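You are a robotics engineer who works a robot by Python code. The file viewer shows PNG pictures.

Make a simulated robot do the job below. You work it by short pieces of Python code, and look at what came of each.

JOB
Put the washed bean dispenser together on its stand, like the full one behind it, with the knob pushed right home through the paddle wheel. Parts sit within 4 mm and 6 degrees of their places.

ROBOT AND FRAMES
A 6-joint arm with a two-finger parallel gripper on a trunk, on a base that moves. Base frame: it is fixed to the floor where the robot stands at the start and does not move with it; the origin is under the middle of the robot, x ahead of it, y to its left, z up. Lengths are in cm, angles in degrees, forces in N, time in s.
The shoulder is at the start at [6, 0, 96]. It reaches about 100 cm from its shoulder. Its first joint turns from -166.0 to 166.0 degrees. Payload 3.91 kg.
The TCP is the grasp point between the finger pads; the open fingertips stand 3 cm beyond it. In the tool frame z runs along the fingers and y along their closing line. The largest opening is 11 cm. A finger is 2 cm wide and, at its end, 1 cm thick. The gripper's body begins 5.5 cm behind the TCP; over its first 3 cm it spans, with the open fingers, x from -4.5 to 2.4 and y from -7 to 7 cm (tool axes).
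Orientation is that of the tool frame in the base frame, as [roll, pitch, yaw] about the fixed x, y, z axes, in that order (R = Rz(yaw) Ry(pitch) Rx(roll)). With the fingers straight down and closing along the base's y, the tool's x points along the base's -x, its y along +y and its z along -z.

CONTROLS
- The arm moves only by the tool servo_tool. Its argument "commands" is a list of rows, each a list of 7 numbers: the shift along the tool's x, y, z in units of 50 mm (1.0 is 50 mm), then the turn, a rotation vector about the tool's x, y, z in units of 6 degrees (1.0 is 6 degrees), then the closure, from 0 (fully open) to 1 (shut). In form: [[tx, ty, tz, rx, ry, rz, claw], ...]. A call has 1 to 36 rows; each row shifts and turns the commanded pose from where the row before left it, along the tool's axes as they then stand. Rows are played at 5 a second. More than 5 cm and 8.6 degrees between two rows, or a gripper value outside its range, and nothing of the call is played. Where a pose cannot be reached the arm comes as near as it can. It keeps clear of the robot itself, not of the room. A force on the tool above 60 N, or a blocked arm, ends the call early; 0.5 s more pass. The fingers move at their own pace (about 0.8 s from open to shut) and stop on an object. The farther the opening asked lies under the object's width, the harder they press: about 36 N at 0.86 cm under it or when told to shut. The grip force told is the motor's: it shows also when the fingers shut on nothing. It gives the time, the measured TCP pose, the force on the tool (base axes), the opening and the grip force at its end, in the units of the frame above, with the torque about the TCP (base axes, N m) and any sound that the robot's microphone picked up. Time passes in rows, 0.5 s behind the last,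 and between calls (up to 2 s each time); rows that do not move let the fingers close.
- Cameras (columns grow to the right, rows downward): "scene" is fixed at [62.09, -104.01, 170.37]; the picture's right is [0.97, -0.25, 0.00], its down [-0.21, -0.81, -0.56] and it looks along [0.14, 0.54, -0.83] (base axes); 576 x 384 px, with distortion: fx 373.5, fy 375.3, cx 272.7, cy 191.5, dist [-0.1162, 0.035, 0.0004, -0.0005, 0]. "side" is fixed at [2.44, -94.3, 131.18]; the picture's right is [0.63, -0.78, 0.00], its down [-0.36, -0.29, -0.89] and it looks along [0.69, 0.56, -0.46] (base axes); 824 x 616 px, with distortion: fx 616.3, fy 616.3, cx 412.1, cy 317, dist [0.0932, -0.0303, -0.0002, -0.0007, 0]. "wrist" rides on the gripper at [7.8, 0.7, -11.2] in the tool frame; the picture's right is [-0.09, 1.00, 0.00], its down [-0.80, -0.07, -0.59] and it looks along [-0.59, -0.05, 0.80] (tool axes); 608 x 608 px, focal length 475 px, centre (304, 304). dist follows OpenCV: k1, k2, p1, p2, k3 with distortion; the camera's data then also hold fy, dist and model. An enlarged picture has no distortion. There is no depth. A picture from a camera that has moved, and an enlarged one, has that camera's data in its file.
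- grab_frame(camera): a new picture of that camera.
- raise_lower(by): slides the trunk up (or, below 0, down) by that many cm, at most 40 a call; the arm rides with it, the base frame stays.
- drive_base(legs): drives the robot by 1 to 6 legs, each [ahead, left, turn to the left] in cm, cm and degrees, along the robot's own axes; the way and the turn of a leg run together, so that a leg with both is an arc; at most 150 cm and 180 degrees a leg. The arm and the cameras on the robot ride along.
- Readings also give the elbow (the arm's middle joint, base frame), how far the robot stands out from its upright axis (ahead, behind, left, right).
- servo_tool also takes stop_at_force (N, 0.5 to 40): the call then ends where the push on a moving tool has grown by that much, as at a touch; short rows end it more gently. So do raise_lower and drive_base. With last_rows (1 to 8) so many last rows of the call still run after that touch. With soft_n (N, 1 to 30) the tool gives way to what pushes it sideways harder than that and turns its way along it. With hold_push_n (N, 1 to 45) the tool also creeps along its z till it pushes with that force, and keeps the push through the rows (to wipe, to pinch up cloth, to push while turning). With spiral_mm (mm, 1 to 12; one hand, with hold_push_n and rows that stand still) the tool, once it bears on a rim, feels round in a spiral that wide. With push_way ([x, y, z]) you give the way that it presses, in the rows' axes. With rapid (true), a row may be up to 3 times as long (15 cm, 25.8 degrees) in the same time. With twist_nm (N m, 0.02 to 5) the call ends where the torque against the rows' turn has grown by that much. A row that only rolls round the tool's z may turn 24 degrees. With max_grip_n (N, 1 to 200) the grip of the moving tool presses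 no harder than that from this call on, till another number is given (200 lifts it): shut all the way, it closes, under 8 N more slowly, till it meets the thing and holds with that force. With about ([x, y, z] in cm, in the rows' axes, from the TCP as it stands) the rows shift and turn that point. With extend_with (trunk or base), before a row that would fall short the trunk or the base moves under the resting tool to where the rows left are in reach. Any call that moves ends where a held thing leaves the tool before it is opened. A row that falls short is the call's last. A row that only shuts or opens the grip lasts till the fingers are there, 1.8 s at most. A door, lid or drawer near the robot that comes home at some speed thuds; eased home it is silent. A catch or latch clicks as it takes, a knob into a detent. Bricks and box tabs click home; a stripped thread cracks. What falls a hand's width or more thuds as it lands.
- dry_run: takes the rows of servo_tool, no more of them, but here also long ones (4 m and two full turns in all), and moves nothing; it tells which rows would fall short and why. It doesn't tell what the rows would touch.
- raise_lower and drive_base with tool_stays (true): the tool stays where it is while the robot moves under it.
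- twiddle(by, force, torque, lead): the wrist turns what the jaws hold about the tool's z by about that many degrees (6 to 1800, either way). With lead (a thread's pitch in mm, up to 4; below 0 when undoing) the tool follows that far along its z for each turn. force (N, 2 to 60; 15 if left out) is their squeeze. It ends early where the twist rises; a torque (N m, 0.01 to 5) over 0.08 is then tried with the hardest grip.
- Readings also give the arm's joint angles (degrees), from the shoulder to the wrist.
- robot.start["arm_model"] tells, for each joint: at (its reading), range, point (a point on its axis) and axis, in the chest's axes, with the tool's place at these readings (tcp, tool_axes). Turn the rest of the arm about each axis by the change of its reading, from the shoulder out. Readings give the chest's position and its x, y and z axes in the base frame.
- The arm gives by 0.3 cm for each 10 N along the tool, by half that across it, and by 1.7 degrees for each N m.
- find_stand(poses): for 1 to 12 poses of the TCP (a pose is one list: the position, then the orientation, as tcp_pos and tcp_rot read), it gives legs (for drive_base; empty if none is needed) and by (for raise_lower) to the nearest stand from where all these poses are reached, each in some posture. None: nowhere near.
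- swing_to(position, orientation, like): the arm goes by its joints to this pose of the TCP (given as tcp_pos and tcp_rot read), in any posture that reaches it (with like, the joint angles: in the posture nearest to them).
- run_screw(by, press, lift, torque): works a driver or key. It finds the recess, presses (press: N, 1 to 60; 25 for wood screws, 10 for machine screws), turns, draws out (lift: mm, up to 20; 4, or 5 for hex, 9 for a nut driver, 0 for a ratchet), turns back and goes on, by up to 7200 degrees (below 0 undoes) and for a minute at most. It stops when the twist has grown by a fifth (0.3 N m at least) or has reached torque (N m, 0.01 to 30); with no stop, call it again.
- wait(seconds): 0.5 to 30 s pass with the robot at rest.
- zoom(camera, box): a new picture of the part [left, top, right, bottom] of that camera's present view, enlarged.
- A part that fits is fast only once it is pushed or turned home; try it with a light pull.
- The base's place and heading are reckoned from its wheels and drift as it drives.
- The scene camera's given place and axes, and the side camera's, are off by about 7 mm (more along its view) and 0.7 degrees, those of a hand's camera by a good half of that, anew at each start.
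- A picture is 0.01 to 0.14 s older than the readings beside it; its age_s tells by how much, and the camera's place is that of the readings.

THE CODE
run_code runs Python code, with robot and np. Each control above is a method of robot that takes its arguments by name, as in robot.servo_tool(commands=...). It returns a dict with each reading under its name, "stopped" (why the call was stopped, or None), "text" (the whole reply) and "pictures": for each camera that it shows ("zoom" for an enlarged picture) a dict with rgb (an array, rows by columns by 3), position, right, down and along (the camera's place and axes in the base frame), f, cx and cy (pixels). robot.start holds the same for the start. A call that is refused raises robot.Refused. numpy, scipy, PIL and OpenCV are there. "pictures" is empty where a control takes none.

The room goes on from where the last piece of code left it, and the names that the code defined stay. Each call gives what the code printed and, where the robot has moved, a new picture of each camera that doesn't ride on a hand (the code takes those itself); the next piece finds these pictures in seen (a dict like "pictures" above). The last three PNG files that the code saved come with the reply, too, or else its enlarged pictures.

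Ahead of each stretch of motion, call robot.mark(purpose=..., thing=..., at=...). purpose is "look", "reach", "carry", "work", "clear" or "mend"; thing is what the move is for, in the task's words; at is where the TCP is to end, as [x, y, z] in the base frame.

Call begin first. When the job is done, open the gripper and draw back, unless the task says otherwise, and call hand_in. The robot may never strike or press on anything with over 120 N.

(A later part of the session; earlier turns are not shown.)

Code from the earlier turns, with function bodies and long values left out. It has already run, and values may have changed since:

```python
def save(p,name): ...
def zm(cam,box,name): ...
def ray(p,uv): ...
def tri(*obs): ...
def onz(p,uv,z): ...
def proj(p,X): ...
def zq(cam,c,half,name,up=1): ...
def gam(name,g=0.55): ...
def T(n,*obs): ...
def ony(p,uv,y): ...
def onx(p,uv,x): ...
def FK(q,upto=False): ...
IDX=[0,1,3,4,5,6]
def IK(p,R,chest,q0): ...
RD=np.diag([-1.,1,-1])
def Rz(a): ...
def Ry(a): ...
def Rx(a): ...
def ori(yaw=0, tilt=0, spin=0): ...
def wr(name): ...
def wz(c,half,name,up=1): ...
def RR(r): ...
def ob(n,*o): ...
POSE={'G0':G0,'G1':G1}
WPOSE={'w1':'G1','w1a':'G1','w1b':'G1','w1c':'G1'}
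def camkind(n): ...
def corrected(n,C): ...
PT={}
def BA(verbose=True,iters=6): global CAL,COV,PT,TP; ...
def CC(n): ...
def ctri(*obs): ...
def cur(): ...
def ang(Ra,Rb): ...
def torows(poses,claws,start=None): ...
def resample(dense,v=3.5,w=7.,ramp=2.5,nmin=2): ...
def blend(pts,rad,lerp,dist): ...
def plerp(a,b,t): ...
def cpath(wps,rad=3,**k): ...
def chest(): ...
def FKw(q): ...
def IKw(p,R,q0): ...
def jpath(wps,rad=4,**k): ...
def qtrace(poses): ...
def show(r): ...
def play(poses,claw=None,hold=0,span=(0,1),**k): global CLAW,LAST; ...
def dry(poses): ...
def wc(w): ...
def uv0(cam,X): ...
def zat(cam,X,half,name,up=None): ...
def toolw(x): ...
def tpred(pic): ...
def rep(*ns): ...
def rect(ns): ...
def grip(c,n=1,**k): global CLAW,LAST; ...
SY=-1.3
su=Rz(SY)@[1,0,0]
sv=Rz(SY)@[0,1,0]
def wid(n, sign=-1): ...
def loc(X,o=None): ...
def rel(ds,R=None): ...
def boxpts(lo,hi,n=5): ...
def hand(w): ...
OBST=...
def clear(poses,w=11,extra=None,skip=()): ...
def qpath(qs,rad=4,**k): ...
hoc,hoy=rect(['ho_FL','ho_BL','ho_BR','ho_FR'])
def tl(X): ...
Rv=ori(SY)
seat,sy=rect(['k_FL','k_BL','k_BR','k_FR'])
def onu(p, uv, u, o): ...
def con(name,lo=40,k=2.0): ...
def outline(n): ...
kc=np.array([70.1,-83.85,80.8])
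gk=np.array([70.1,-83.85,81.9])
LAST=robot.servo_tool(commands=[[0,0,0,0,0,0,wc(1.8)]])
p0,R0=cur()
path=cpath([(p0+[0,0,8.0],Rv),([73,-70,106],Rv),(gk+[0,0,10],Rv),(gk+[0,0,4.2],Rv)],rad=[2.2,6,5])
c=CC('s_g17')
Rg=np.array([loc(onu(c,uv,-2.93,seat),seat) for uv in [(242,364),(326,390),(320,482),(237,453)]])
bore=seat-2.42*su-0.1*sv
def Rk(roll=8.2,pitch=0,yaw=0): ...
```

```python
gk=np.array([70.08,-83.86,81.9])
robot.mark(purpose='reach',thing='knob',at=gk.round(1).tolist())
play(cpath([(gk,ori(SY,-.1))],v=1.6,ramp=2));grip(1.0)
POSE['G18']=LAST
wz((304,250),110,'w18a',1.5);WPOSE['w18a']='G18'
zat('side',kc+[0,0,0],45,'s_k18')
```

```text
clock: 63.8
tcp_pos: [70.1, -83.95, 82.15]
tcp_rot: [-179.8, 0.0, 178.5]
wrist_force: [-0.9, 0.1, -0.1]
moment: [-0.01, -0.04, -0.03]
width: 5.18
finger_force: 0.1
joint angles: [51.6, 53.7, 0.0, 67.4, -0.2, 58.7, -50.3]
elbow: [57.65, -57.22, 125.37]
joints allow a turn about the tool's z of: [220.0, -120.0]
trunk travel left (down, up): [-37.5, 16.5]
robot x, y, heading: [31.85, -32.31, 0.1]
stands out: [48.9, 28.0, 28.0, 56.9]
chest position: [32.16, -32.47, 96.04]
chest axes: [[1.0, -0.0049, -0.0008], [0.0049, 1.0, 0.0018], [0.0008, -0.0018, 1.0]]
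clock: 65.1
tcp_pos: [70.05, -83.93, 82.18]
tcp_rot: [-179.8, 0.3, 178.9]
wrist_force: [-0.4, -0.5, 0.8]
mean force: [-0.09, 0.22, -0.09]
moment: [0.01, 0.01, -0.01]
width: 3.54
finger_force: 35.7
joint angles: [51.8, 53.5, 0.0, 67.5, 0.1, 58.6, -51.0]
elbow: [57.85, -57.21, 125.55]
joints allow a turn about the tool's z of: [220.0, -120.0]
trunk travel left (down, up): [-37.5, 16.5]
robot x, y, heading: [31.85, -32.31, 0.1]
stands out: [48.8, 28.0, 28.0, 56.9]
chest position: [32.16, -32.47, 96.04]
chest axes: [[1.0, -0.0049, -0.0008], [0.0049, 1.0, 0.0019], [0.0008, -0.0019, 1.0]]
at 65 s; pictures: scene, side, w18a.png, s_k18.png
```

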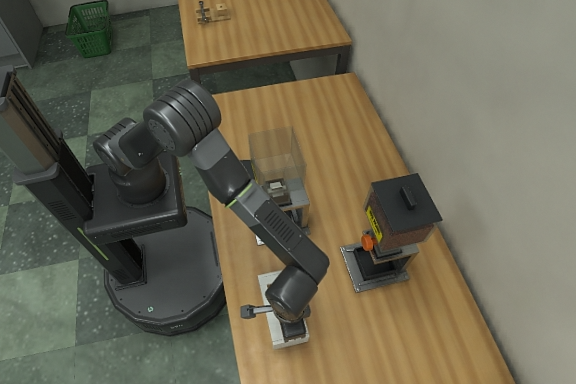

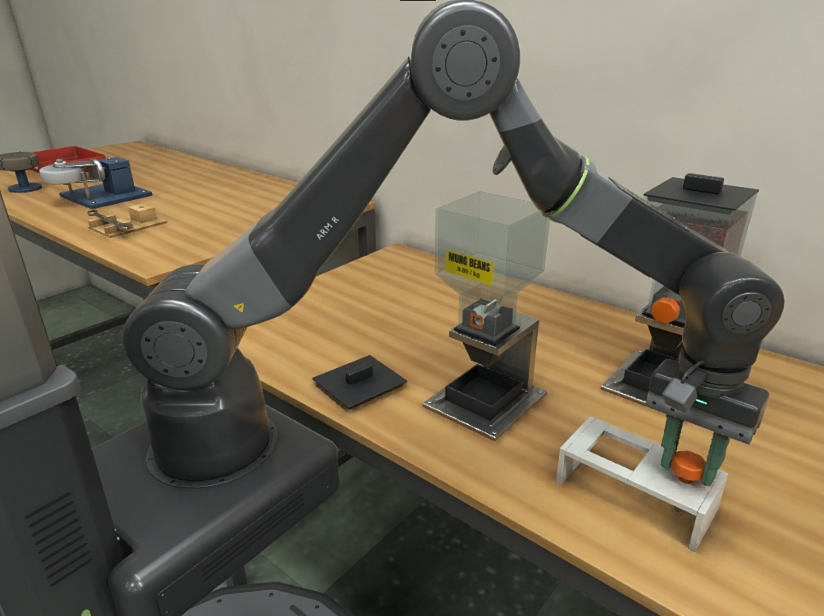

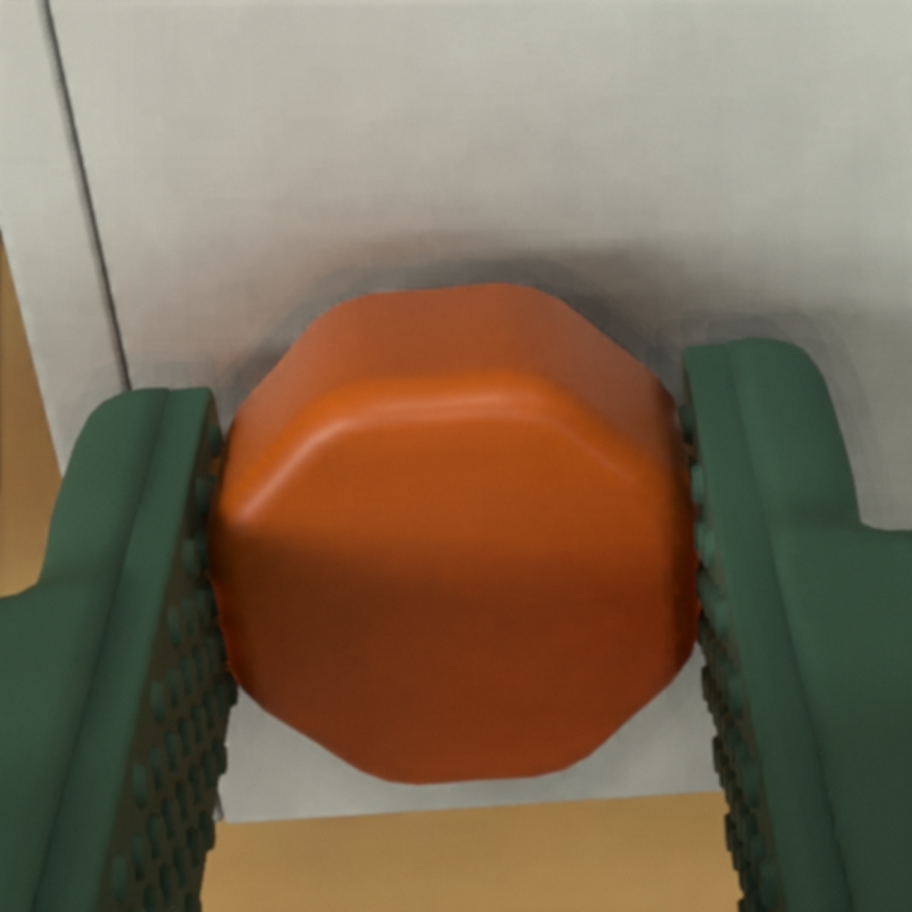

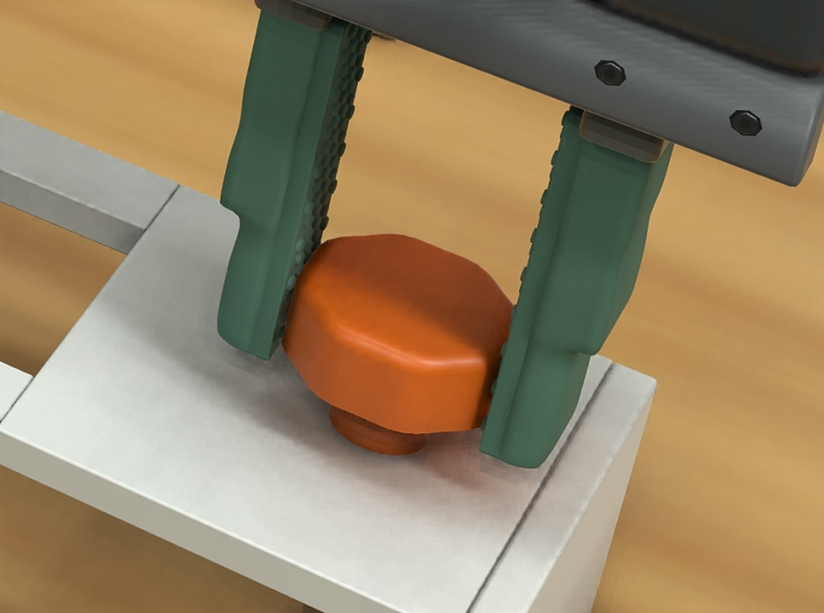

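```python
p0,R0=cur();OBST.pop('knob')
KEX=np.vstack([boxpts([-1.8,-1.8,1.4],[1.8,1.8,3]),boxpts([-.5,-.5,3],[.5,.5,9.5])])
prek=bore-11.1*su
q0=IKw(p0,R0,LAST['joint angles']);q1=IKw(p0+[0,0,8.5],R0,q0);q3=IKw(prek-1.0*su+[0,-2.5,.3],Rk(),[83,59,0,128,98,91,1]);q4=IKw(prek,Rk(),q3)
print(q1.round(0),q3.round(0),q4.round(0))
path=qpath([q0,q1,q4],rad=[2.5],w=7.5)
for p,R in path:print(p.round(1),R[:,2].round(2),(p+9.5*R[:,2]).round(1))
clear(path[3:],3.5,KEX);print(len(path),robot.dry_run(commands=torows(path+[(prek+3*su,Rk()),(prek+6.3*su,Rk())],[1]*99)[:36])['text'])
```

```text
[ 52.  47.   0.  64.   0.  69. -51.] [ 85.  56.   0. 125.  96.  90.   7.] [ 82.  59.   0. 128.  99.  91.   1.]
[ 70.1 -84.   82.9] [ 0.01 -0.   -1.  ] [ 70.1 -84.   73.4]
[ 70.1 -84.   84.9] [ 0.01 -0.   -1.  ] [ 70.2 -84.1  75.4]
[ 70.1 -84.   88.3] [ 0.01 -0.   -1.  ] [ 70.2 -84.1  78.8]
[ 68.8 -82.2  88.5] [ 0.01  0.08 -1.  ] [ 69.  -81.5  79. ]
[ 67.5 -80.1  86.7] [ 0.03  0.17 -0.99] [ 67.8 -78.5  77.4]
[ 66.3 -77.9  85. ] [ 0.05  0.26 -0.97] [ 66.8 -75.5  75.9]
[ 65.3 -75.7  83.6] [ 0.08  0.34 -0.94] [ 66.  -72.5  74.7]
[ 64.3 -73.5  82.4] [ 0.11  0.41 -0.9 ] [ 65.4 -69.6  73.8]
[ 63.5 -71.3  81.4] [ 0.15  0.48 -0.86] [ 64.9 -66.7  73.2]
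[ 62.7 -69.   80.6] [ 0.19  0.54 -0.82] [ 64.6 -63.9  72.9]
[ 62.1 -66.9  80.1] [ 0.24  0.59 -0.77] [ 64.4 -61.2  72.8]
[ 61.7 -64.8  79.7] [ 0.29  0.64 -0.71] [ 64.4 -58.7  73. ]
[ 61.3 -62.8  79.6] [ 0.34  0.67 -0.66] [ 64.6 -56.4  73.4]
[ 61.1 -60.9  79.6] [ 0.4  0.7 -0.6] [ 64.9 -54.3  73.9]
[ 60.9 -59.2  79.8] [ 0.46  0.71 -0.54] [ 65.3 -52.5  74.7]
[ 60.9 -57.6  80.1] [ 0.52  0.71 -0.48] [ 65.8 -50.8  75.5]
[ 60.9 -56.1  80.5] [ 0.57  0.71 -0.42] [ 66.4 -49.4  76.5]
[ 61.  -54.8  81. ] [ 0.63  0.69 -0.36] [ 67.  -48.3  77.6]
[ 61.2 -53.7  81.6] [ 0.69  0.66 -0.3 ] [ 67.7 -47.4  78.7]
[ 61.4 -52.8  82.2] [ 0.74  0.62 -0.25] [ 68.4 -46.8  79.9]
[ 61.6 -52.   82.9] [ 0.79  0.58 -0.2 ] [ 69.1 -46.5  81.1]
[ 61.8 -51.4  83.7] [ 0.84  0.52 -0.15] [ 69.8 -46.4  82.2]
[ 62.  -50.9  84.4] [ 0.88  0.46 -0.11] [ 70.4 -46.6  83.3]
[ 62.2 -50.6  85.1] [ 0.92  0.39 -0.08] [ 70.9 -47.   84.4]
[ 62.3 -50.5  85.8] [ 0.95  0.31 -0.05] [ 71.3 -47.6  85.4]
[ 62.4 -50.5  86.5] [ 0.97  0.23 -0.02] [ 71.6 -48.4  86.3]
[ 62.4 -50.7  87.2] [ 0.99  0.14 -0.01] [ 71.8 -49.3  87.1]
[ 62.3 -50.9  87.8] [ 1.    0.05 -0.  ] [ 71.8 -50.4  87.8]
[ 62.2 -51.1  88.1] [ 1. -0.  0.] [ 71.7 -51.1  88.1]
[ 62.2 -51.2  88.2] [ 1.   -0.02 -0.  ] [ 71.7 -51.4  88.2]
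near: {'table': (0.3, 7), 'plate': (0.2, 22), 'rack': (0.0, 1), 'chute': (0.7, 23)} of 27
30 every row is in reach
at 65 s; pictures: scene, side
```

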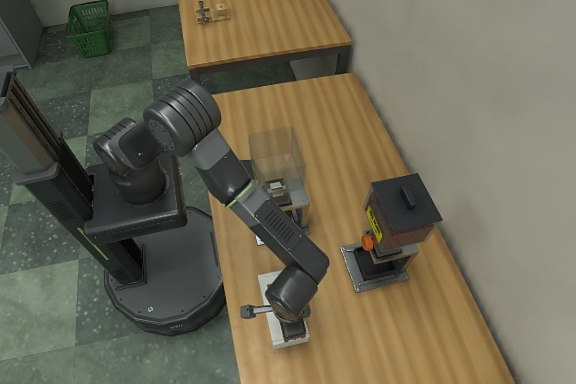

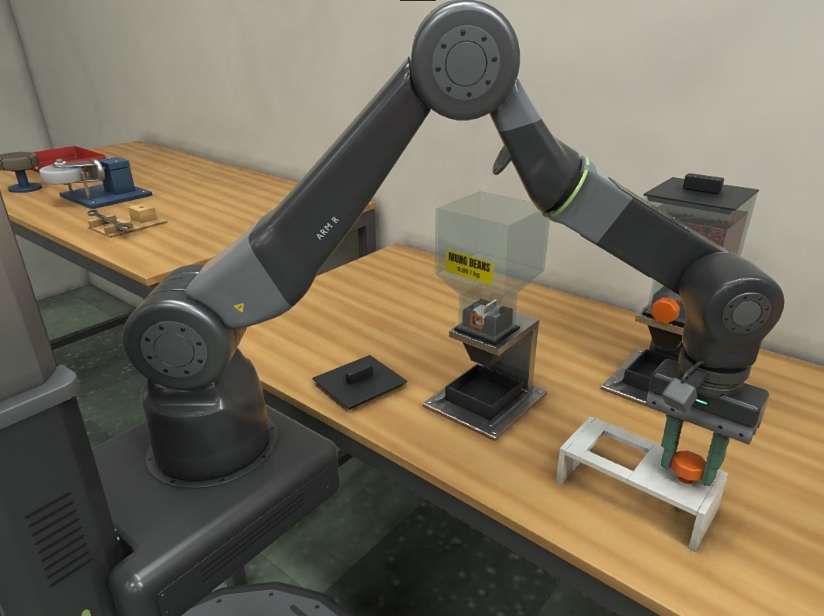

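```python
ts=np.linspace(0,1,60);Rs=[FKw(q1+(q4-q1)*t)[1] for t in ts]
A_,B_,C_,D_=p0+[0,0,7.8],np.array([67,-76,92.5]),np.array([55.5,-53,88.8]),prek
bez=lambda t:(1-t)**3*A_+3*(1-t)**2*t*B_+3*(1-t)*t*t*C_+t**3*D_
dense=[(p0+[0,0,7.8*t],R0) for t in np.linspace(0,1,12)[:-1]]+[(bez(t),R) for t,R in zip(ts,Rs)]
path=resample(dense,w=7.5,v=3.0)
q=q0
for p,R in path:q=IKw(p,R,q);print(p.round(1),(p+9.5*R[:,2]).round(1),q[IDX].round(0))
clear(path[3:-1],3.5,KEX);print(len(path),robot.dry_run(commands=torows(path+[(prek+3*su,Rk()),(prek+6.3*su,Rk())],[1]*99)[:36])['text'])
```

```text
[ 70.  -83.9  82.8] [ 70.1 -84.   73.3] [ 52.  53.  67.   0.  59. -51.]
[ 70.  -83.9  84.6] [ 70.1 -84.   75.1] [ 52.  52.  66.   0.  61. -51.]
[ 70.  -83.9  87.5] [ 70.1 -84.   78. ] [ 52.  49.  65.   0.  65. -51.]
[ 70.  -83.7  90. ] [ 70.  -83.6  80.5] [ 52.  48.  64.   1.  69. -50.]
[ 69.5 -82.7  90.3] [ 69.7 -81.6  80.9] [ 53.  48.  62.   5.  74. -48.]
[ 69.  -81.5  90.5] [ 69.4 -79.5  81.2] [ 54.  48.  61.   9.  79. -45.]
[ 68.5 -80.1  90.7] [ 69.1 -77.4  81.6] [ 55.  48.  61.  13.  83. -41.]
[ 67.9 -78.7  90.8] [ 68.8 -75.2  82. ] [ 56.  48.  62.  16.  86. -37.]
[ 67.2 -77.2  90.8] [ 68.5 -73.   82.4] [ 58.  48.  63.  20.  89. -34.]
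[ 66.6 -75.7  90.8] [ 68.2 -70.8  82.9] [ 59.  48.  64.  24.  91. -30.]
[ 65.9 -74.1  90.8] [ 68.  -68.7  83.3] [ 60.  47.  67.  28.  92. -26.]
[ 65.2 -72.4  90.8] [ 67.7 -66.5  83.8] [ 62.  47.  69.  32.  93. -23.]
[ 64.5 -70.8  90.7] [ 67.6 -64.5  84.2] [ 63.  46.  72.  36.  94. -19.]
[ 63.9 -69.1  90.6] [ 67.5 -62.6  84.7] [ 65.  46.  75.  39.  95. -16.]
[ 63.2 -67.4  90.5] [ 67.4 -60.7  85.1] [ 66.  45.  78.  43.  95. -13.]
[ 62.6 -65.7  90.3] [ 67.3 -59.   85.6] [ 68.  45.  82.  47.  95. -11.]
[ 62.1 -64.1  90.1] [ 67.3 -57.4  86. ] [69. 45. 86. 50. 94. -8.]
[ 61.6 -62.5  90. ] [ 67.4 -55.9  86.4] [71. 45. 90. 54. 94. -6.]
[ 61.1 -60.9  89.8] [ 67.5 -54.6  86.8] [73. 45. 93. 57. 93. -4.]
[ 60.7 -59.4  89.6] [ 67.7 -53.4  87.1] [74. 45. 97. 61. 93. -2.]
[ 60.4 -58.   89.4] [ 67.9 -52.5  87.4] [ 76.  46. 101.  64.  92.  -1.]
[ 60.2 -56.7  89.2] [ 68.1 -51.7  87.7] [ 78.  46. 105.  68.  91.   1.]
[ 60.1 -55.5  89. ] [ 68.5 -51.   87.9] [ 79.  47. 109.  71.  91.   1.]
[ 60.2 -54.4  88.9] [ 68.9 -50.6  88.1] [ 80.  49. 112.  75.  90.   2.]
[ 60.3 -53.4  88.7] [ 69.3 -50.4  88.2] [ 81.  50. 116.  79.  90.   2.]
[ 60.6 -52.6  88.5] [ 69.8 -50.4  88.3] [ 82.  52. 119.  84.  89.   2.]
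[ 61.  -51.9  88.4] [ 70.4 -50.5  88.3] [ 83.  54. 123.  89.  89.   2.]
[ 61.6 -51.4  88.3] [ 71.1 -50.9  88.3] [ 83.  57. 126.  94.  90.   2.]
[ 62.  -51.2  88.3] [ 71.5 -51.2  88.3] [ 82.  58. 128.  98.  91.   1.]
[ 62.2 -51.2  88.2] [ 71.7 -51.4  88.2] [ 82.  59. 128.  99.  91.   1.]
near: {'plate': (2.1, 25), 'rack': (2.5, 0), 'chute': (1.1, 25)} of 26
30 every row is in reach
at 65 s; pictures: scene, side
```

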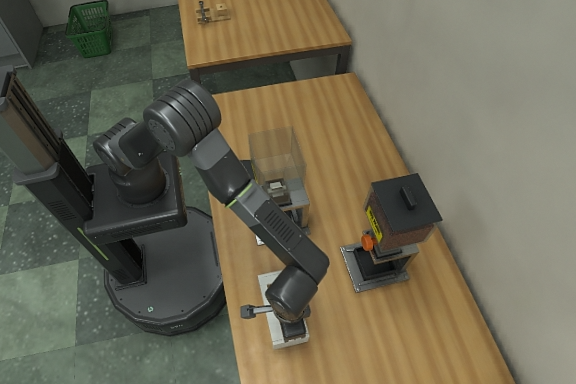

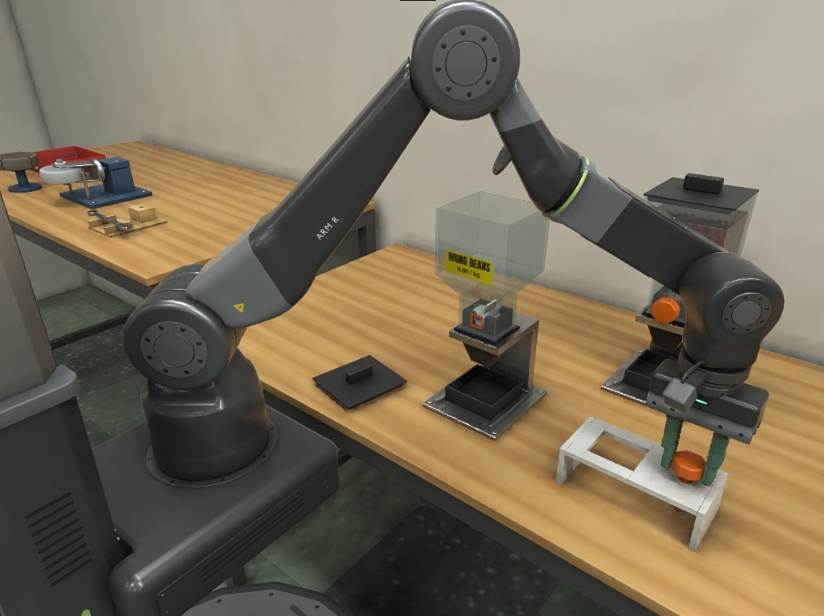

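```python
kfin=seat-7.1*su;kfin[2]=88.2
robot.mark(purpose='carry',thing='knob',at=prek.round(1).tolist())
play(path)
POSE['G19']=LAST
wr('w19');WPOSE['w19']='G19'
wz((304,170),100,'w19a',1.5);WPOSE['w19a']='G19'
zat('side',[70.5,-51.4,88.3],34,'s_g19');zat('scene',[70.5,-51.4,88.3],18,'c_g19')
```

```text
clock: 72.1
tcp_pos: [62.39, -51.12, 88.15]
tcp_rot: [-89.8, -81.7, -91.6]
wrist_force: [-0.4, -0.6, -1.0]
moment: [-0.01, 0.04, 0.01]
width: 3.54
finger_force: 36.1
joint angles: [81.5, 58.8, 0.0, 128.3, 99.5, 91.2, 1.2]
elbow: [43.19, -66.29, 122.41]
joints allow a turn about the tool's z of: [170.0, -170.0]
trunk travel left (down, up): [-37.5, 16.5]
robot x, y, heading: [31.85, -32.31, 0.1]
stands out: [33.3, 28.0, 28.0, 41.3]
chest position: [32.14, -32.46, 95.91]
chest axes: [[1.0, -0.0049, 0.0001], [0.0049, 1.0, 0.0015], [-0.0001, -0.0015, 1.0]]
at 72 s; pictures: scene, side, w19a.png, s_g19.png, c_g19.png
```

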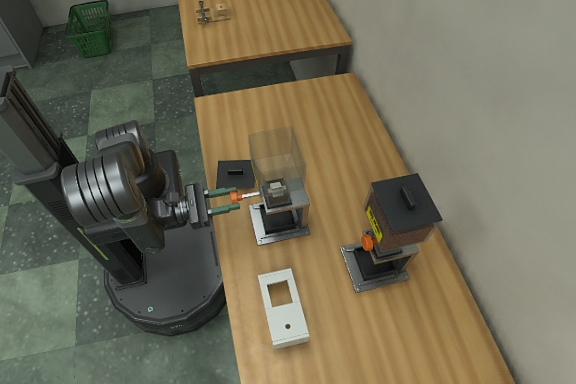

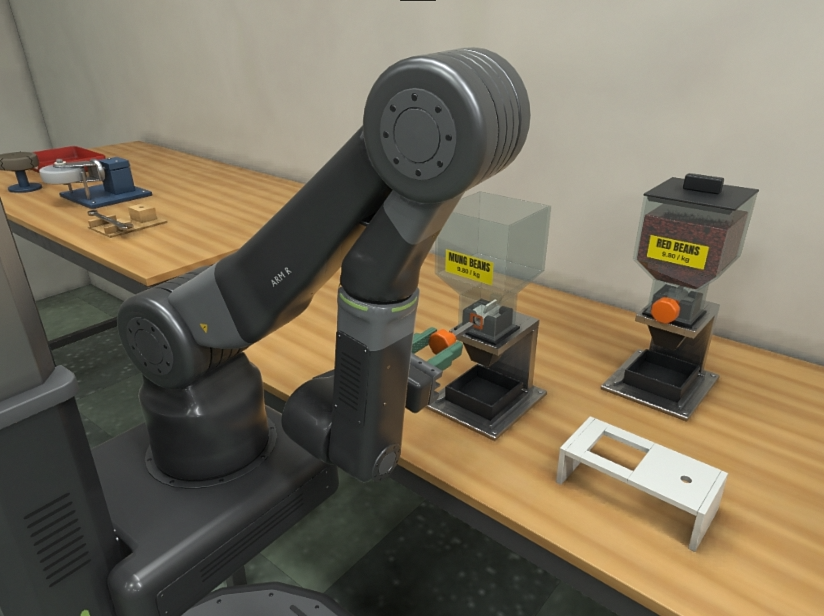

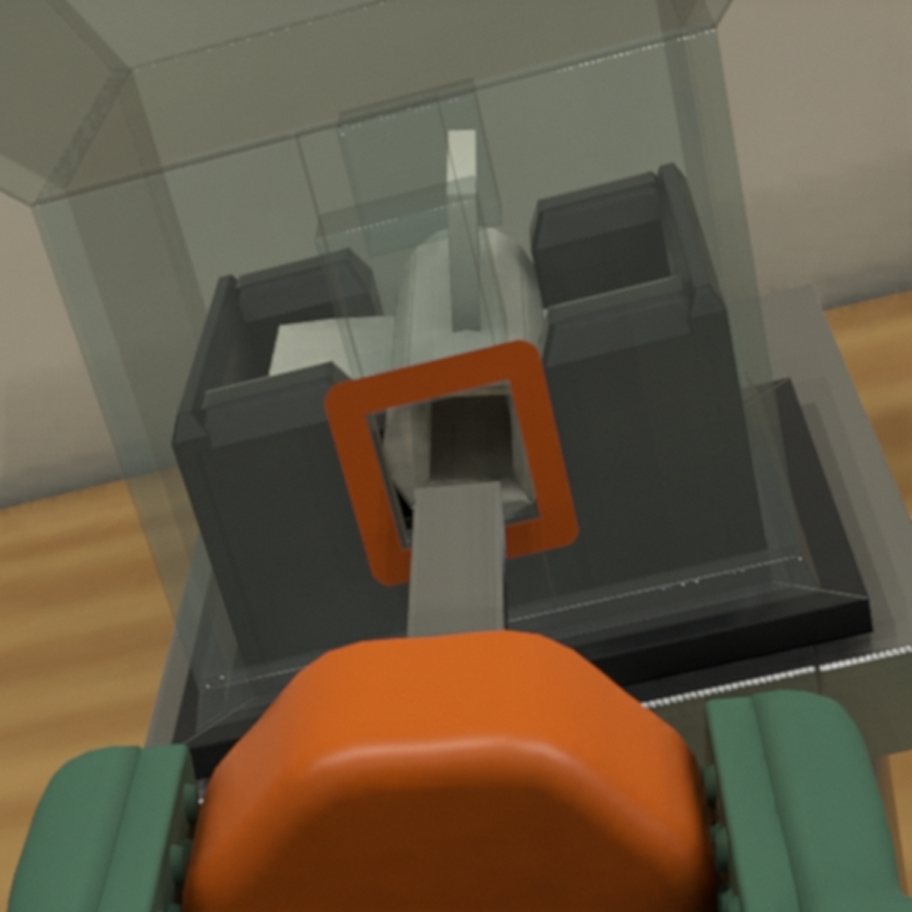

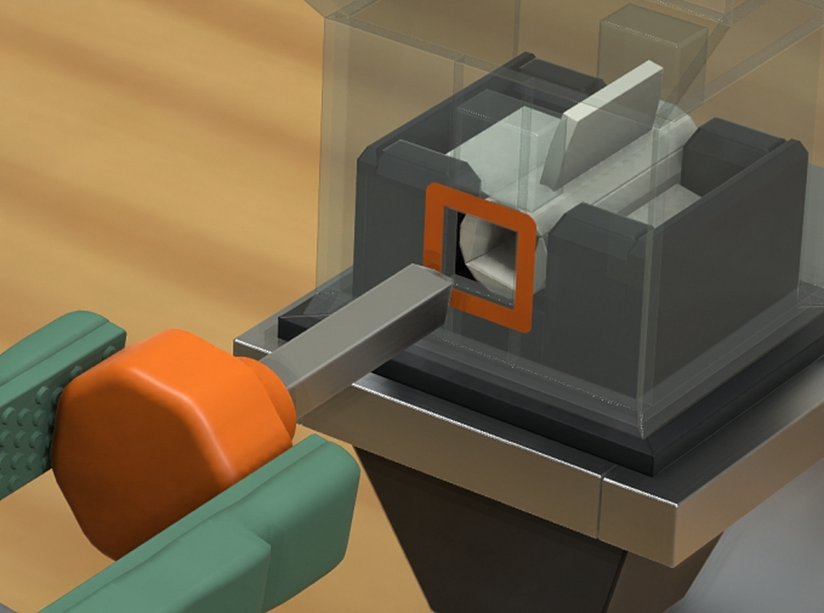

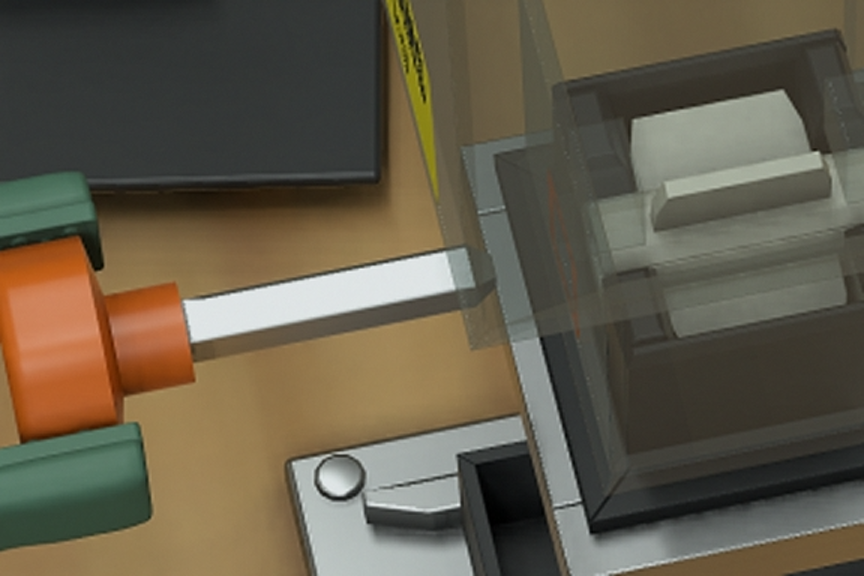

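```python
pts={'tipTL':[('w19a',(416,488)),('s_g19',(413,264)),('c_g19',(467,247))],'tipTR':[('w19a',(499,483)),('s_g19',(451,280)),('c_g19',(476,287))],
'rootTL':[('s_g19',(262,360)),('c_g19',(185,301))],'rootTR':[('s_g19',(291,387)),('c_g19',(192,343))],
'padF':[('w19a',(463,194)),('s_g19',(571,116)),('c_g19',(664,190))],'padB':[('w19a',(461,130)),('s_g19',(655,63)),('c_g19',(824,160))],
'ringTL':[('w19a',(366,413)),('s_g19',(445,205))],'ringTR':[('w19a',(510,380)),('s_g19',(518,228))],'ringBR':[('w19a',(540,518)),('s_g19',(514,309))],
'flFR':[('w19a',(868,599)),('s_g19',(652,459)),('c_g19',(587,523))]}
for n,o in pts.items():X=ctri(*o);print(n,X,loc(X[0],seat),tl(X[0]))
print(loc(PT['k_FR'],seat))
c=CC('w19a')
for n,uv,u in [('bore in TL',(431,401),-2.1),('bore in TR',(508,396),-2.1),('bore in BL',(432,482),-2.1),('bore in BR',(513,477),-2.1),('funnel BR',(534,503),-2.42)]:print(n,loc(onu(c,uv,u,seat),seat))
p,R=cur();print('tool z',(R[:,2]@su).round(4),(R[:,2]@sv).round(4),R[2,2].round(4),'TCP',loc(p,seat))
```

```text
tipTL (array([ 71.16, -51.02,  88.76]), [0.08, 0.09, 0.05]) [-4.56  0.24 88.76] [ 0.55 -0.4   8.77]
tipTR (array([ 71.14, -51.77,  88.67]), [0.04, 0.06, 0.04]) [-4.56 -0.51 88.67] [0.57 0.36 8.76]
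rootTL (array([ 66.47, -51.18,  89.03]), [0.05, 0.05]) [-9.240e+00 -3.000e-02  8.903e+01] [ 0.86 -0.17  4.08]
rootTR (array([ 66.42, -51.8 ,  88.76]), [0.03, 0.03]) [-9.28 -0.65 88.76] [0.69 0.49 4.05]
padF (array([ 74.31, -51.93,  90.49]), [0.05, 0.06, 0.02]) [-1.39 -0.6  90.49] [ 2.38  0.18 11.94]
padB (array([ 76.96, -51.96,  90.47]), [0.07, 0.09, 0.05]) [ 1.26 -0.57 90.47] [ 2.36  0.14 14.59]
ringTL (array([ 72.55, -50.62,  89.14]), [0.05, 0.05]) [-3.18  0.67 89.14] [ 0.87 -0.88 10.15]
ringTR (array([ 72.54, -52.06,  89.14]), [0.02, 0.02]) [-3.15 -0.77 89.14] [ 1.07  0.54 10.17]
ringBR (array([ 72.56, -52.05,  87.65]), [0.05, 0.05]) [-3.13 -0.76 87.65] [-0.4   0.75 10.19]
flFR (array([ 72.14, -55.13,  86.11]), [0.09, 0.1, 0.03]) [-3.48 -3.85 86.11] [-1.48  4.03  9.84]
[-3.38 -3.79 86.  ]
bore in TL [-2.1   0.14 88.79]
bore in TR [-2.1  -0.64 88.66]
bore in BL [-2.1   0.35 87.95]
bore in BR [-2.1 -0.5 87.8]
funnel BR [-2.42 -0.68 87.59]
tool z 1.0 -0.0018 0.0005 TCP [-1.332e+01 -6.000e-02  8.815e+01]
at 72 s; pictures: none, as the robot has not moved
```

```python
def plane(n,a,b):
    o,d1=ray(CC(n),a);_,d2=ray(CC(n),b);nn=np.cross(d1,d2);return nn/np.linalg.norm(nn),o
def edge(pl,u):
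    A=[p[0] for p in pl]+[su];b=[p[0]@p[1] for p in pl]+[su@seat+u];return np.linalg.lstsq(np.array(A),np.array(b),rcond=None)[0]
E={'TR':[plane('s_g19',(291,387),(451,280)),plane('c_g19',(192,343),(476,287))],'TL':[plane('s_g19',(262,360),(413,264)),plane('c_g19',(185,301),(467,247))],'BR':[plane('s_g19',(297,421),(446,321)),plane('c_g19',(194,362),(480,305))]}
for k,pl in E.items():print(k,[loc(edge(pl,u),seat) for u in (-9,-4.5)])
for n,o in pts.items():
    o=[x for x in o if x[0][0]!='w']
    if len(o)>1:X=ctri(*o);print(n,X[1],loc(X[0],seat))
print('fixed: bore funnel BL',loc(onu(CC('s_g19'),(466,265),-2.42,seat),seat))
# wrist view alone, shifted so that the ring sits where the fixed cameras have it
c=dict(CC('w19a'));sh=np.mean([onu(CC('s_g19'),a,-2.95,seat)-onu(c,b,-2.95,seat) for a,b in [((445,205),(366,413)),((518,228),(510,380)),((514,309),(540,518))]],0);print('shift',sh.round(2));c['position']=c['position']+sh
for n,uv,u in [('bore TL',(431,401),-2.1),('bore TR',(508,396),-2.1),('bore BL',(432,482),-2.1),('bore BR',(513,477),-2.1),('tipTL',(416,488),-4.5),('tipTR',(499,483),-4.5)]:print(n,loc(onu(c,uv,u,seat),seat))
```

```text
TR [array([-9.  , -0.51, 88.59]), array([-4.5 , -0.67, 88.85])]
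TL [array([-9.  ,  0.25, 88.7 ]), array([-4.5 ,  0.16, 88.81])]
BR [array([-9.  , -0.27, 87.65]), array([-4.5 , -0.37, 87.83])]
tipTL [0.03, 0.03] [-4.52  0.31 88.63]
tipTR [0.04, 0.04] [-4.54 -0.47 88.6 ]
rootTL [0.05, 0.05] [-9.240e+00 -3.000e-02  8.903e+01]
rootTR [0.03, 0.03] [-9.28 -0.65 88.76]
padF [0.0, 0.0] [-1.35 -0.54 90.4 ]
padB [0.03, 0.03] [ 1.33 -0.48 90.33]
flFR [0.0, 0.0] [-3.45 -3.78 85.97]
fixed: bore funnel BL [-2.42  0.69 87.64]
shift [ 0.    0.09 -0.14]
bore TL [-2.1   0.24 88.65]
bore TR [-2.1  -0.55 88.52]
bore BL [-2.1   0.44 87.81]
bore BR [-2.1  -0.41 87.66]
tipTL [-4.5   0.34 88.68]
tipTR [-4.5  -0.43 88.54]
at 72 s; pictures: none, as the robot has not moved
```

```python
robot.mark(purpose='work',thing='knob',at=kfin.round(1).tolist())
ds=[.2,.65,1.1,1.55,1.95,2.35,2.8,3.25,3.7,4.15,4.6,5.05,5.45,5.8,6.05,6.25]
play(rel([(d,-.06,-.07) for d in ds]),stop_at_force=10,hold=2)
POSE['G20']=LAST
wz((304,230),130,'w20a',1.5);WPOSE['w20a']='G20'
zat('side',[72.5,-51.4,88.3],34,'s_g20');zat('scene',[73.5,-51.4,88.3],18,'c_g20')
```

```text
clock: 75.9
tcp_pos: [68.61, -51.15, 88.05]
tcp_rot: [-88.6, -81.6, -92.6]
wrist_force: [-1.4, 0.0, 1.4]
mean force: [-0.2, -0.22, 1.4]
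moment: [-0.01, -0.12, -0.06]
width: 3.54
finger_force: 35.8
joint angles: [68.2, 57.3, 0.0, 125.8, 112.9, 91.4, 5.4]
elbow: [50.8, -63.7, 123.37]
joints allow a turn about the tool's z of: [160.0, -170.0]
trunk travel left (down, up): [-37.5, 16.5]
robot x, y, heading: [31.85, -32.31, 0.1]
stands out: [39.6, 28.0, 28.0, 39.2]
chest position: [32.16, -32.45, 95.91]
chest axes: [[1.0, -0.0049, -0.0001], [0.0049, 1.0, 0.0014], [0.0001, -0.0014, 1.0]]
at 76 s; pictures: scene, side, w20a.png, s_g20.png, c_g20.png
```

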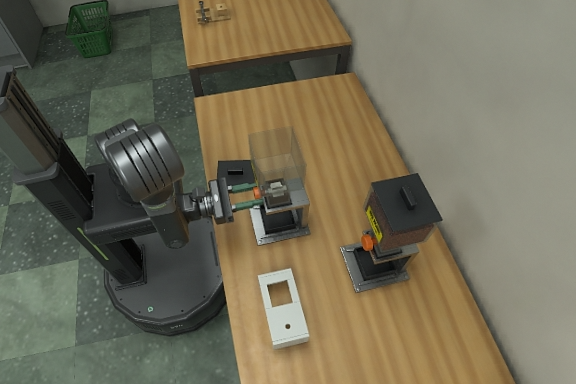

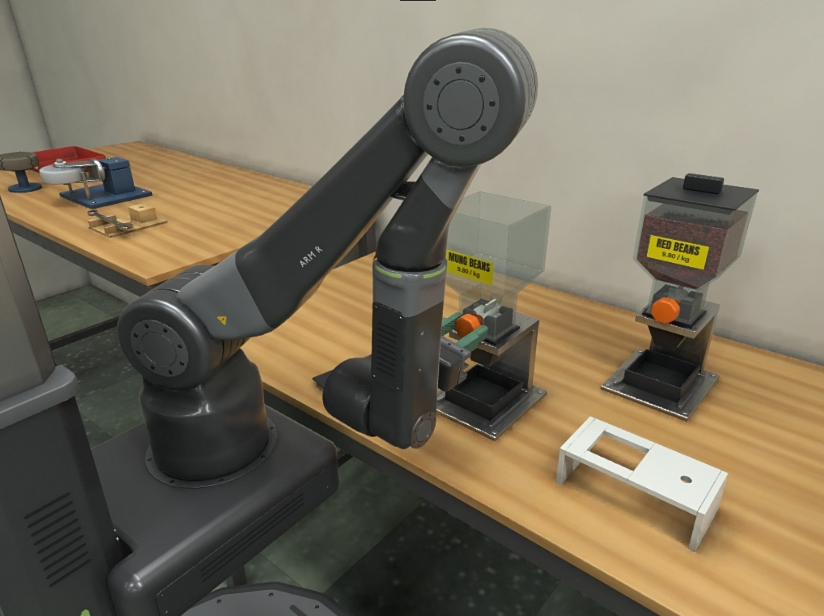

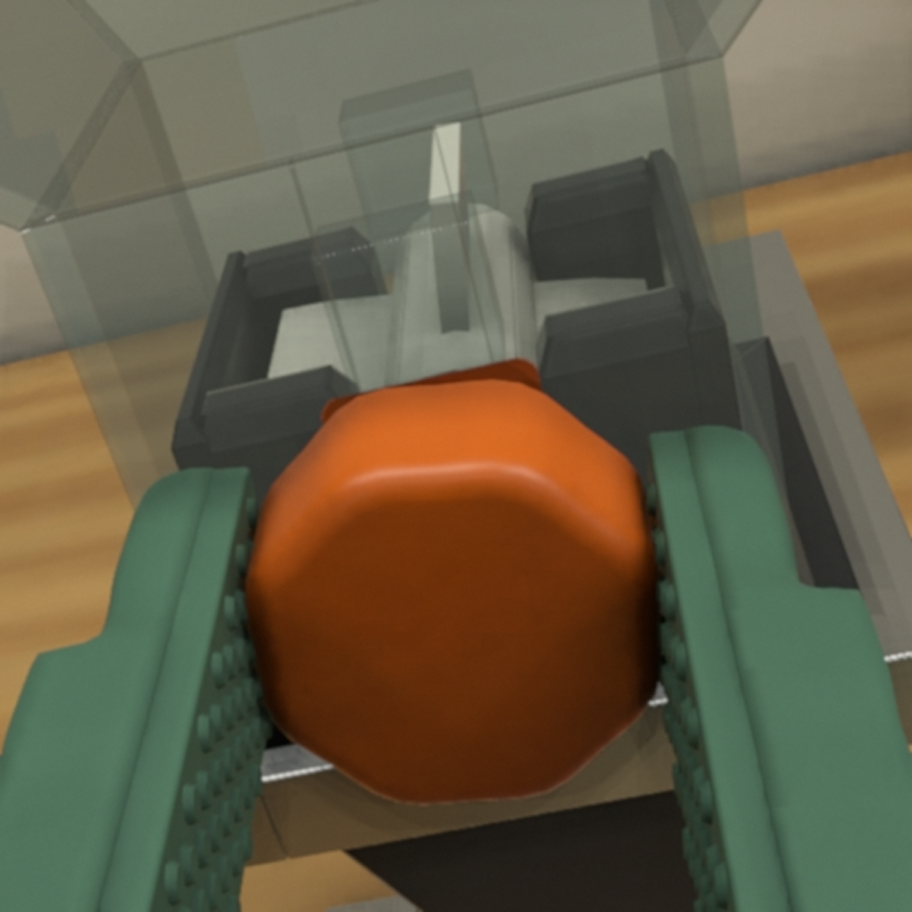

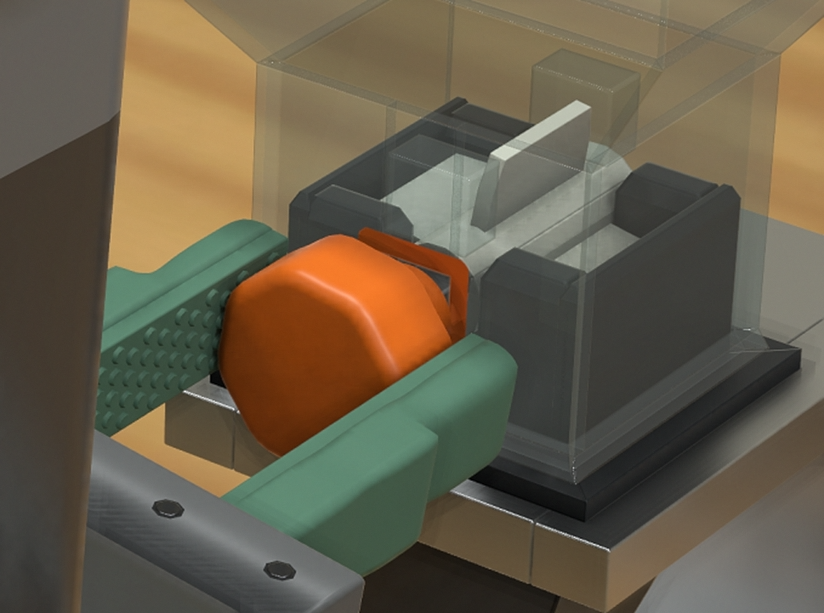

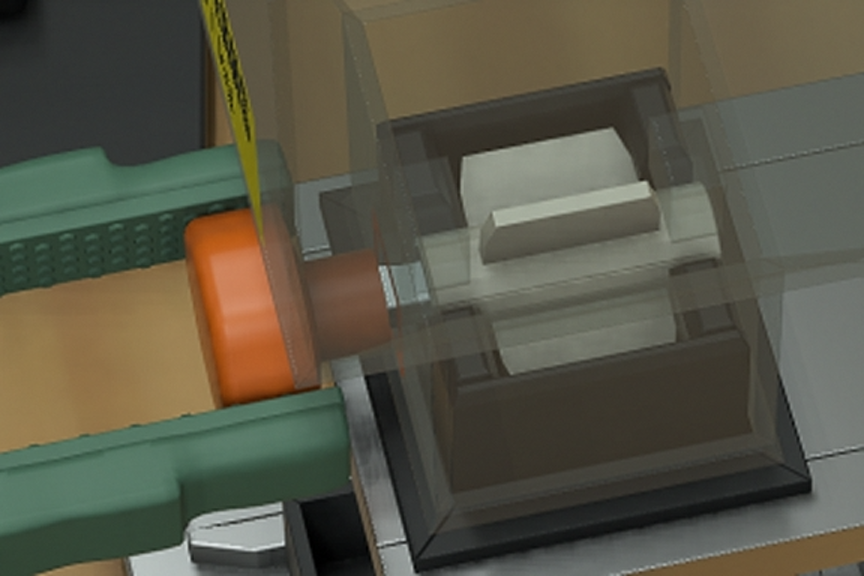

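```python
p0,R0=cur()
def rolled(a):return R0@Rz(-a)
seq=[(.03,3),(.06,6),(.1,8.2),(.2,8.2),(.3,8.2),(.4,8.2),(.5,8.2),(.6,8.2)]
print((rolled(8.2)).round(3))
robot.mark(purpose='work',thing='knob',at=(kfin+0.2*su).round(1).tolist())
play([(p0+d*su+[0,0,.03],rolled(a)) for d,a in seq],stop_at_force=9,hold=2)
POSE['G21']=LAST
zat('side',[72.5,-51.4,88.3],34,'s_g21');zat('scene',[73.5,-51.4,88.3],18,'c_g21')
```

```text
[[-0.004 -0.021  1.   ]
 [-0.003 -1.    -0.021]
 [ 1.    -0.003  0.004]]
clock: 78.1
tcp_pos: [68.94, -51.42, 88.19]
tcp_rot: [-109.9, -89.6, -71.2]
wrist_force: [-2.5, 1.3, -0.7]
mean force: [-1.9, 0.83, 0.65]
moment: [0.01, 0.01, 0.03]
width: 3.54
finger_force: 36.0
joint angles: [67.3, 56.6, 0.0, 125.4, 113.7, 90.7, -1.5]
elbow: [51.06, -62.93, 124.06]
joints allow a turn about the tool's z of: [170.0, -170.0]
trunk travel left (down, up): [-37.5, 16.5]
robot x, y, heading: [31.85, -32.3, 0.1]
stands out: [40.0, 28.0, 28.0, 38.7]
chest position: [32.14, -32.43, 95.91]
chest axes: [[1.0, -0.0049, 0.0001], [0.0049, 1.0, 0.0012], [-0.0001, -0.0012, 1.0]]
at 78 s; pictures: scene, side, s_g21.png, c_g21.png
```

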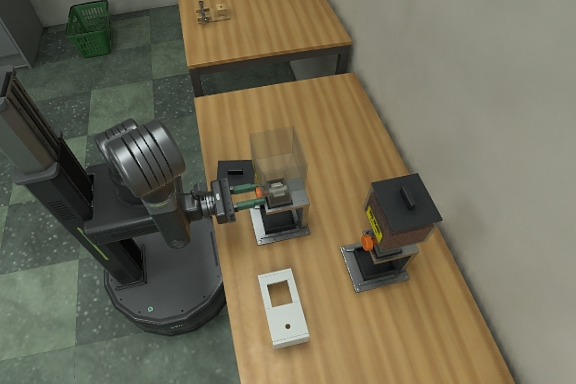

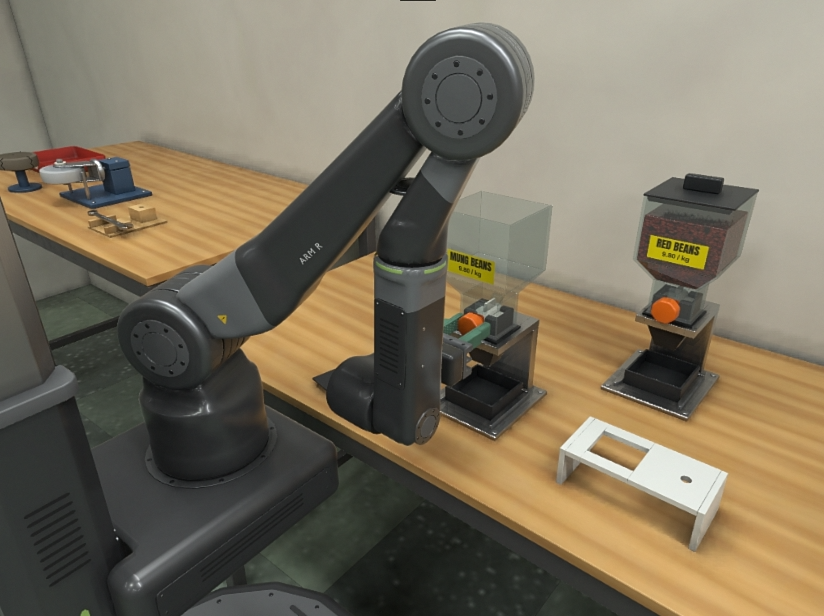

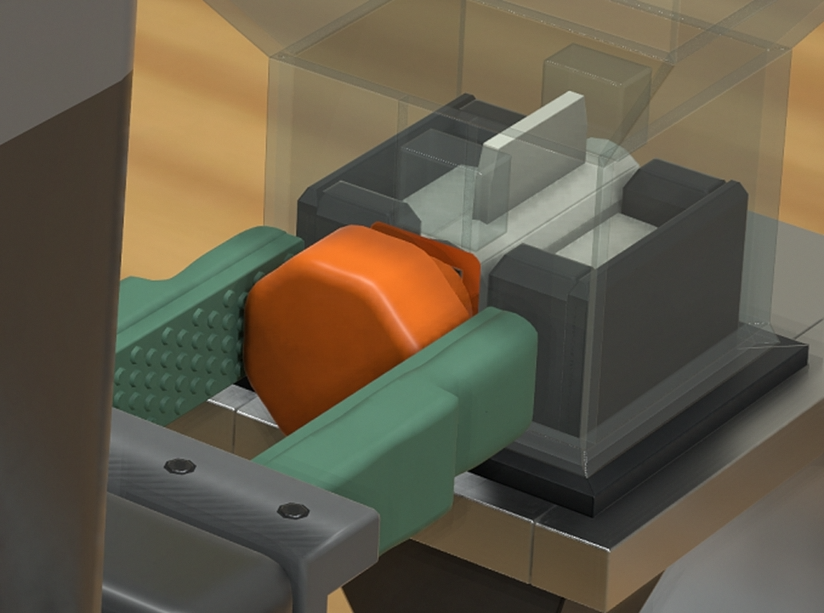

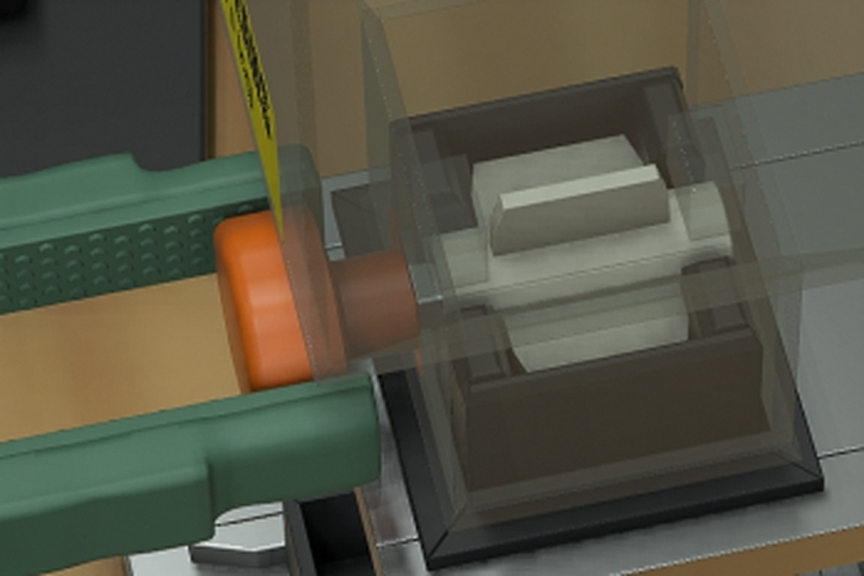

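```python
fl=ctri(('s_g21',(594,498)),('c_g21',(427,558)));fb=ctri(('s_g21',(808,345)),('c_g21',(824,481)));print('flange',loc(fl[0],hoc),loc(fb[0],hoc),fl[1],fb[1])
zat('scene',[72.3,-51.4,88.3],9,'c_k21');zat('side',[72.3,-51.4,88.3],17,'s_k21')
print('full: ring TR',ctri(('s_fk',(579,181)),('c_fk',(552,290))))
fk=ctri(('s_fk',(345,354)),('c_fk',(263,293)));print('full knob face',fk)
c=CC('c_fk');rt=ctri(('s_fk',(579,181)),('c_fk',(552,290)))[0];print('face-ring',loc(fk[0],rt))
print('ours ring TR',ctri(('s_g21',(481,256)),('c_g21',(419,298))))
```

```text
flange [-3.26 -3.69 85.98] [ 3.5  -3.71 85.98] [0.01, 0.01] [0.03, 0.03]
full: ring TR (array([ 95.27, -73.01,  89.34]), [0.06, 0.06])
full knob face (array([ 92.45, -71.82,  88.2 ]), [0.01, 0.01])
face-ring [-2.85  1.13 88.2 ]
ours ring TR (array([ 73.09, -52.25,  89.3 ]), [0.05, 0.05])
at 78 s; pictures: c_k21.png, s_k21.png
```

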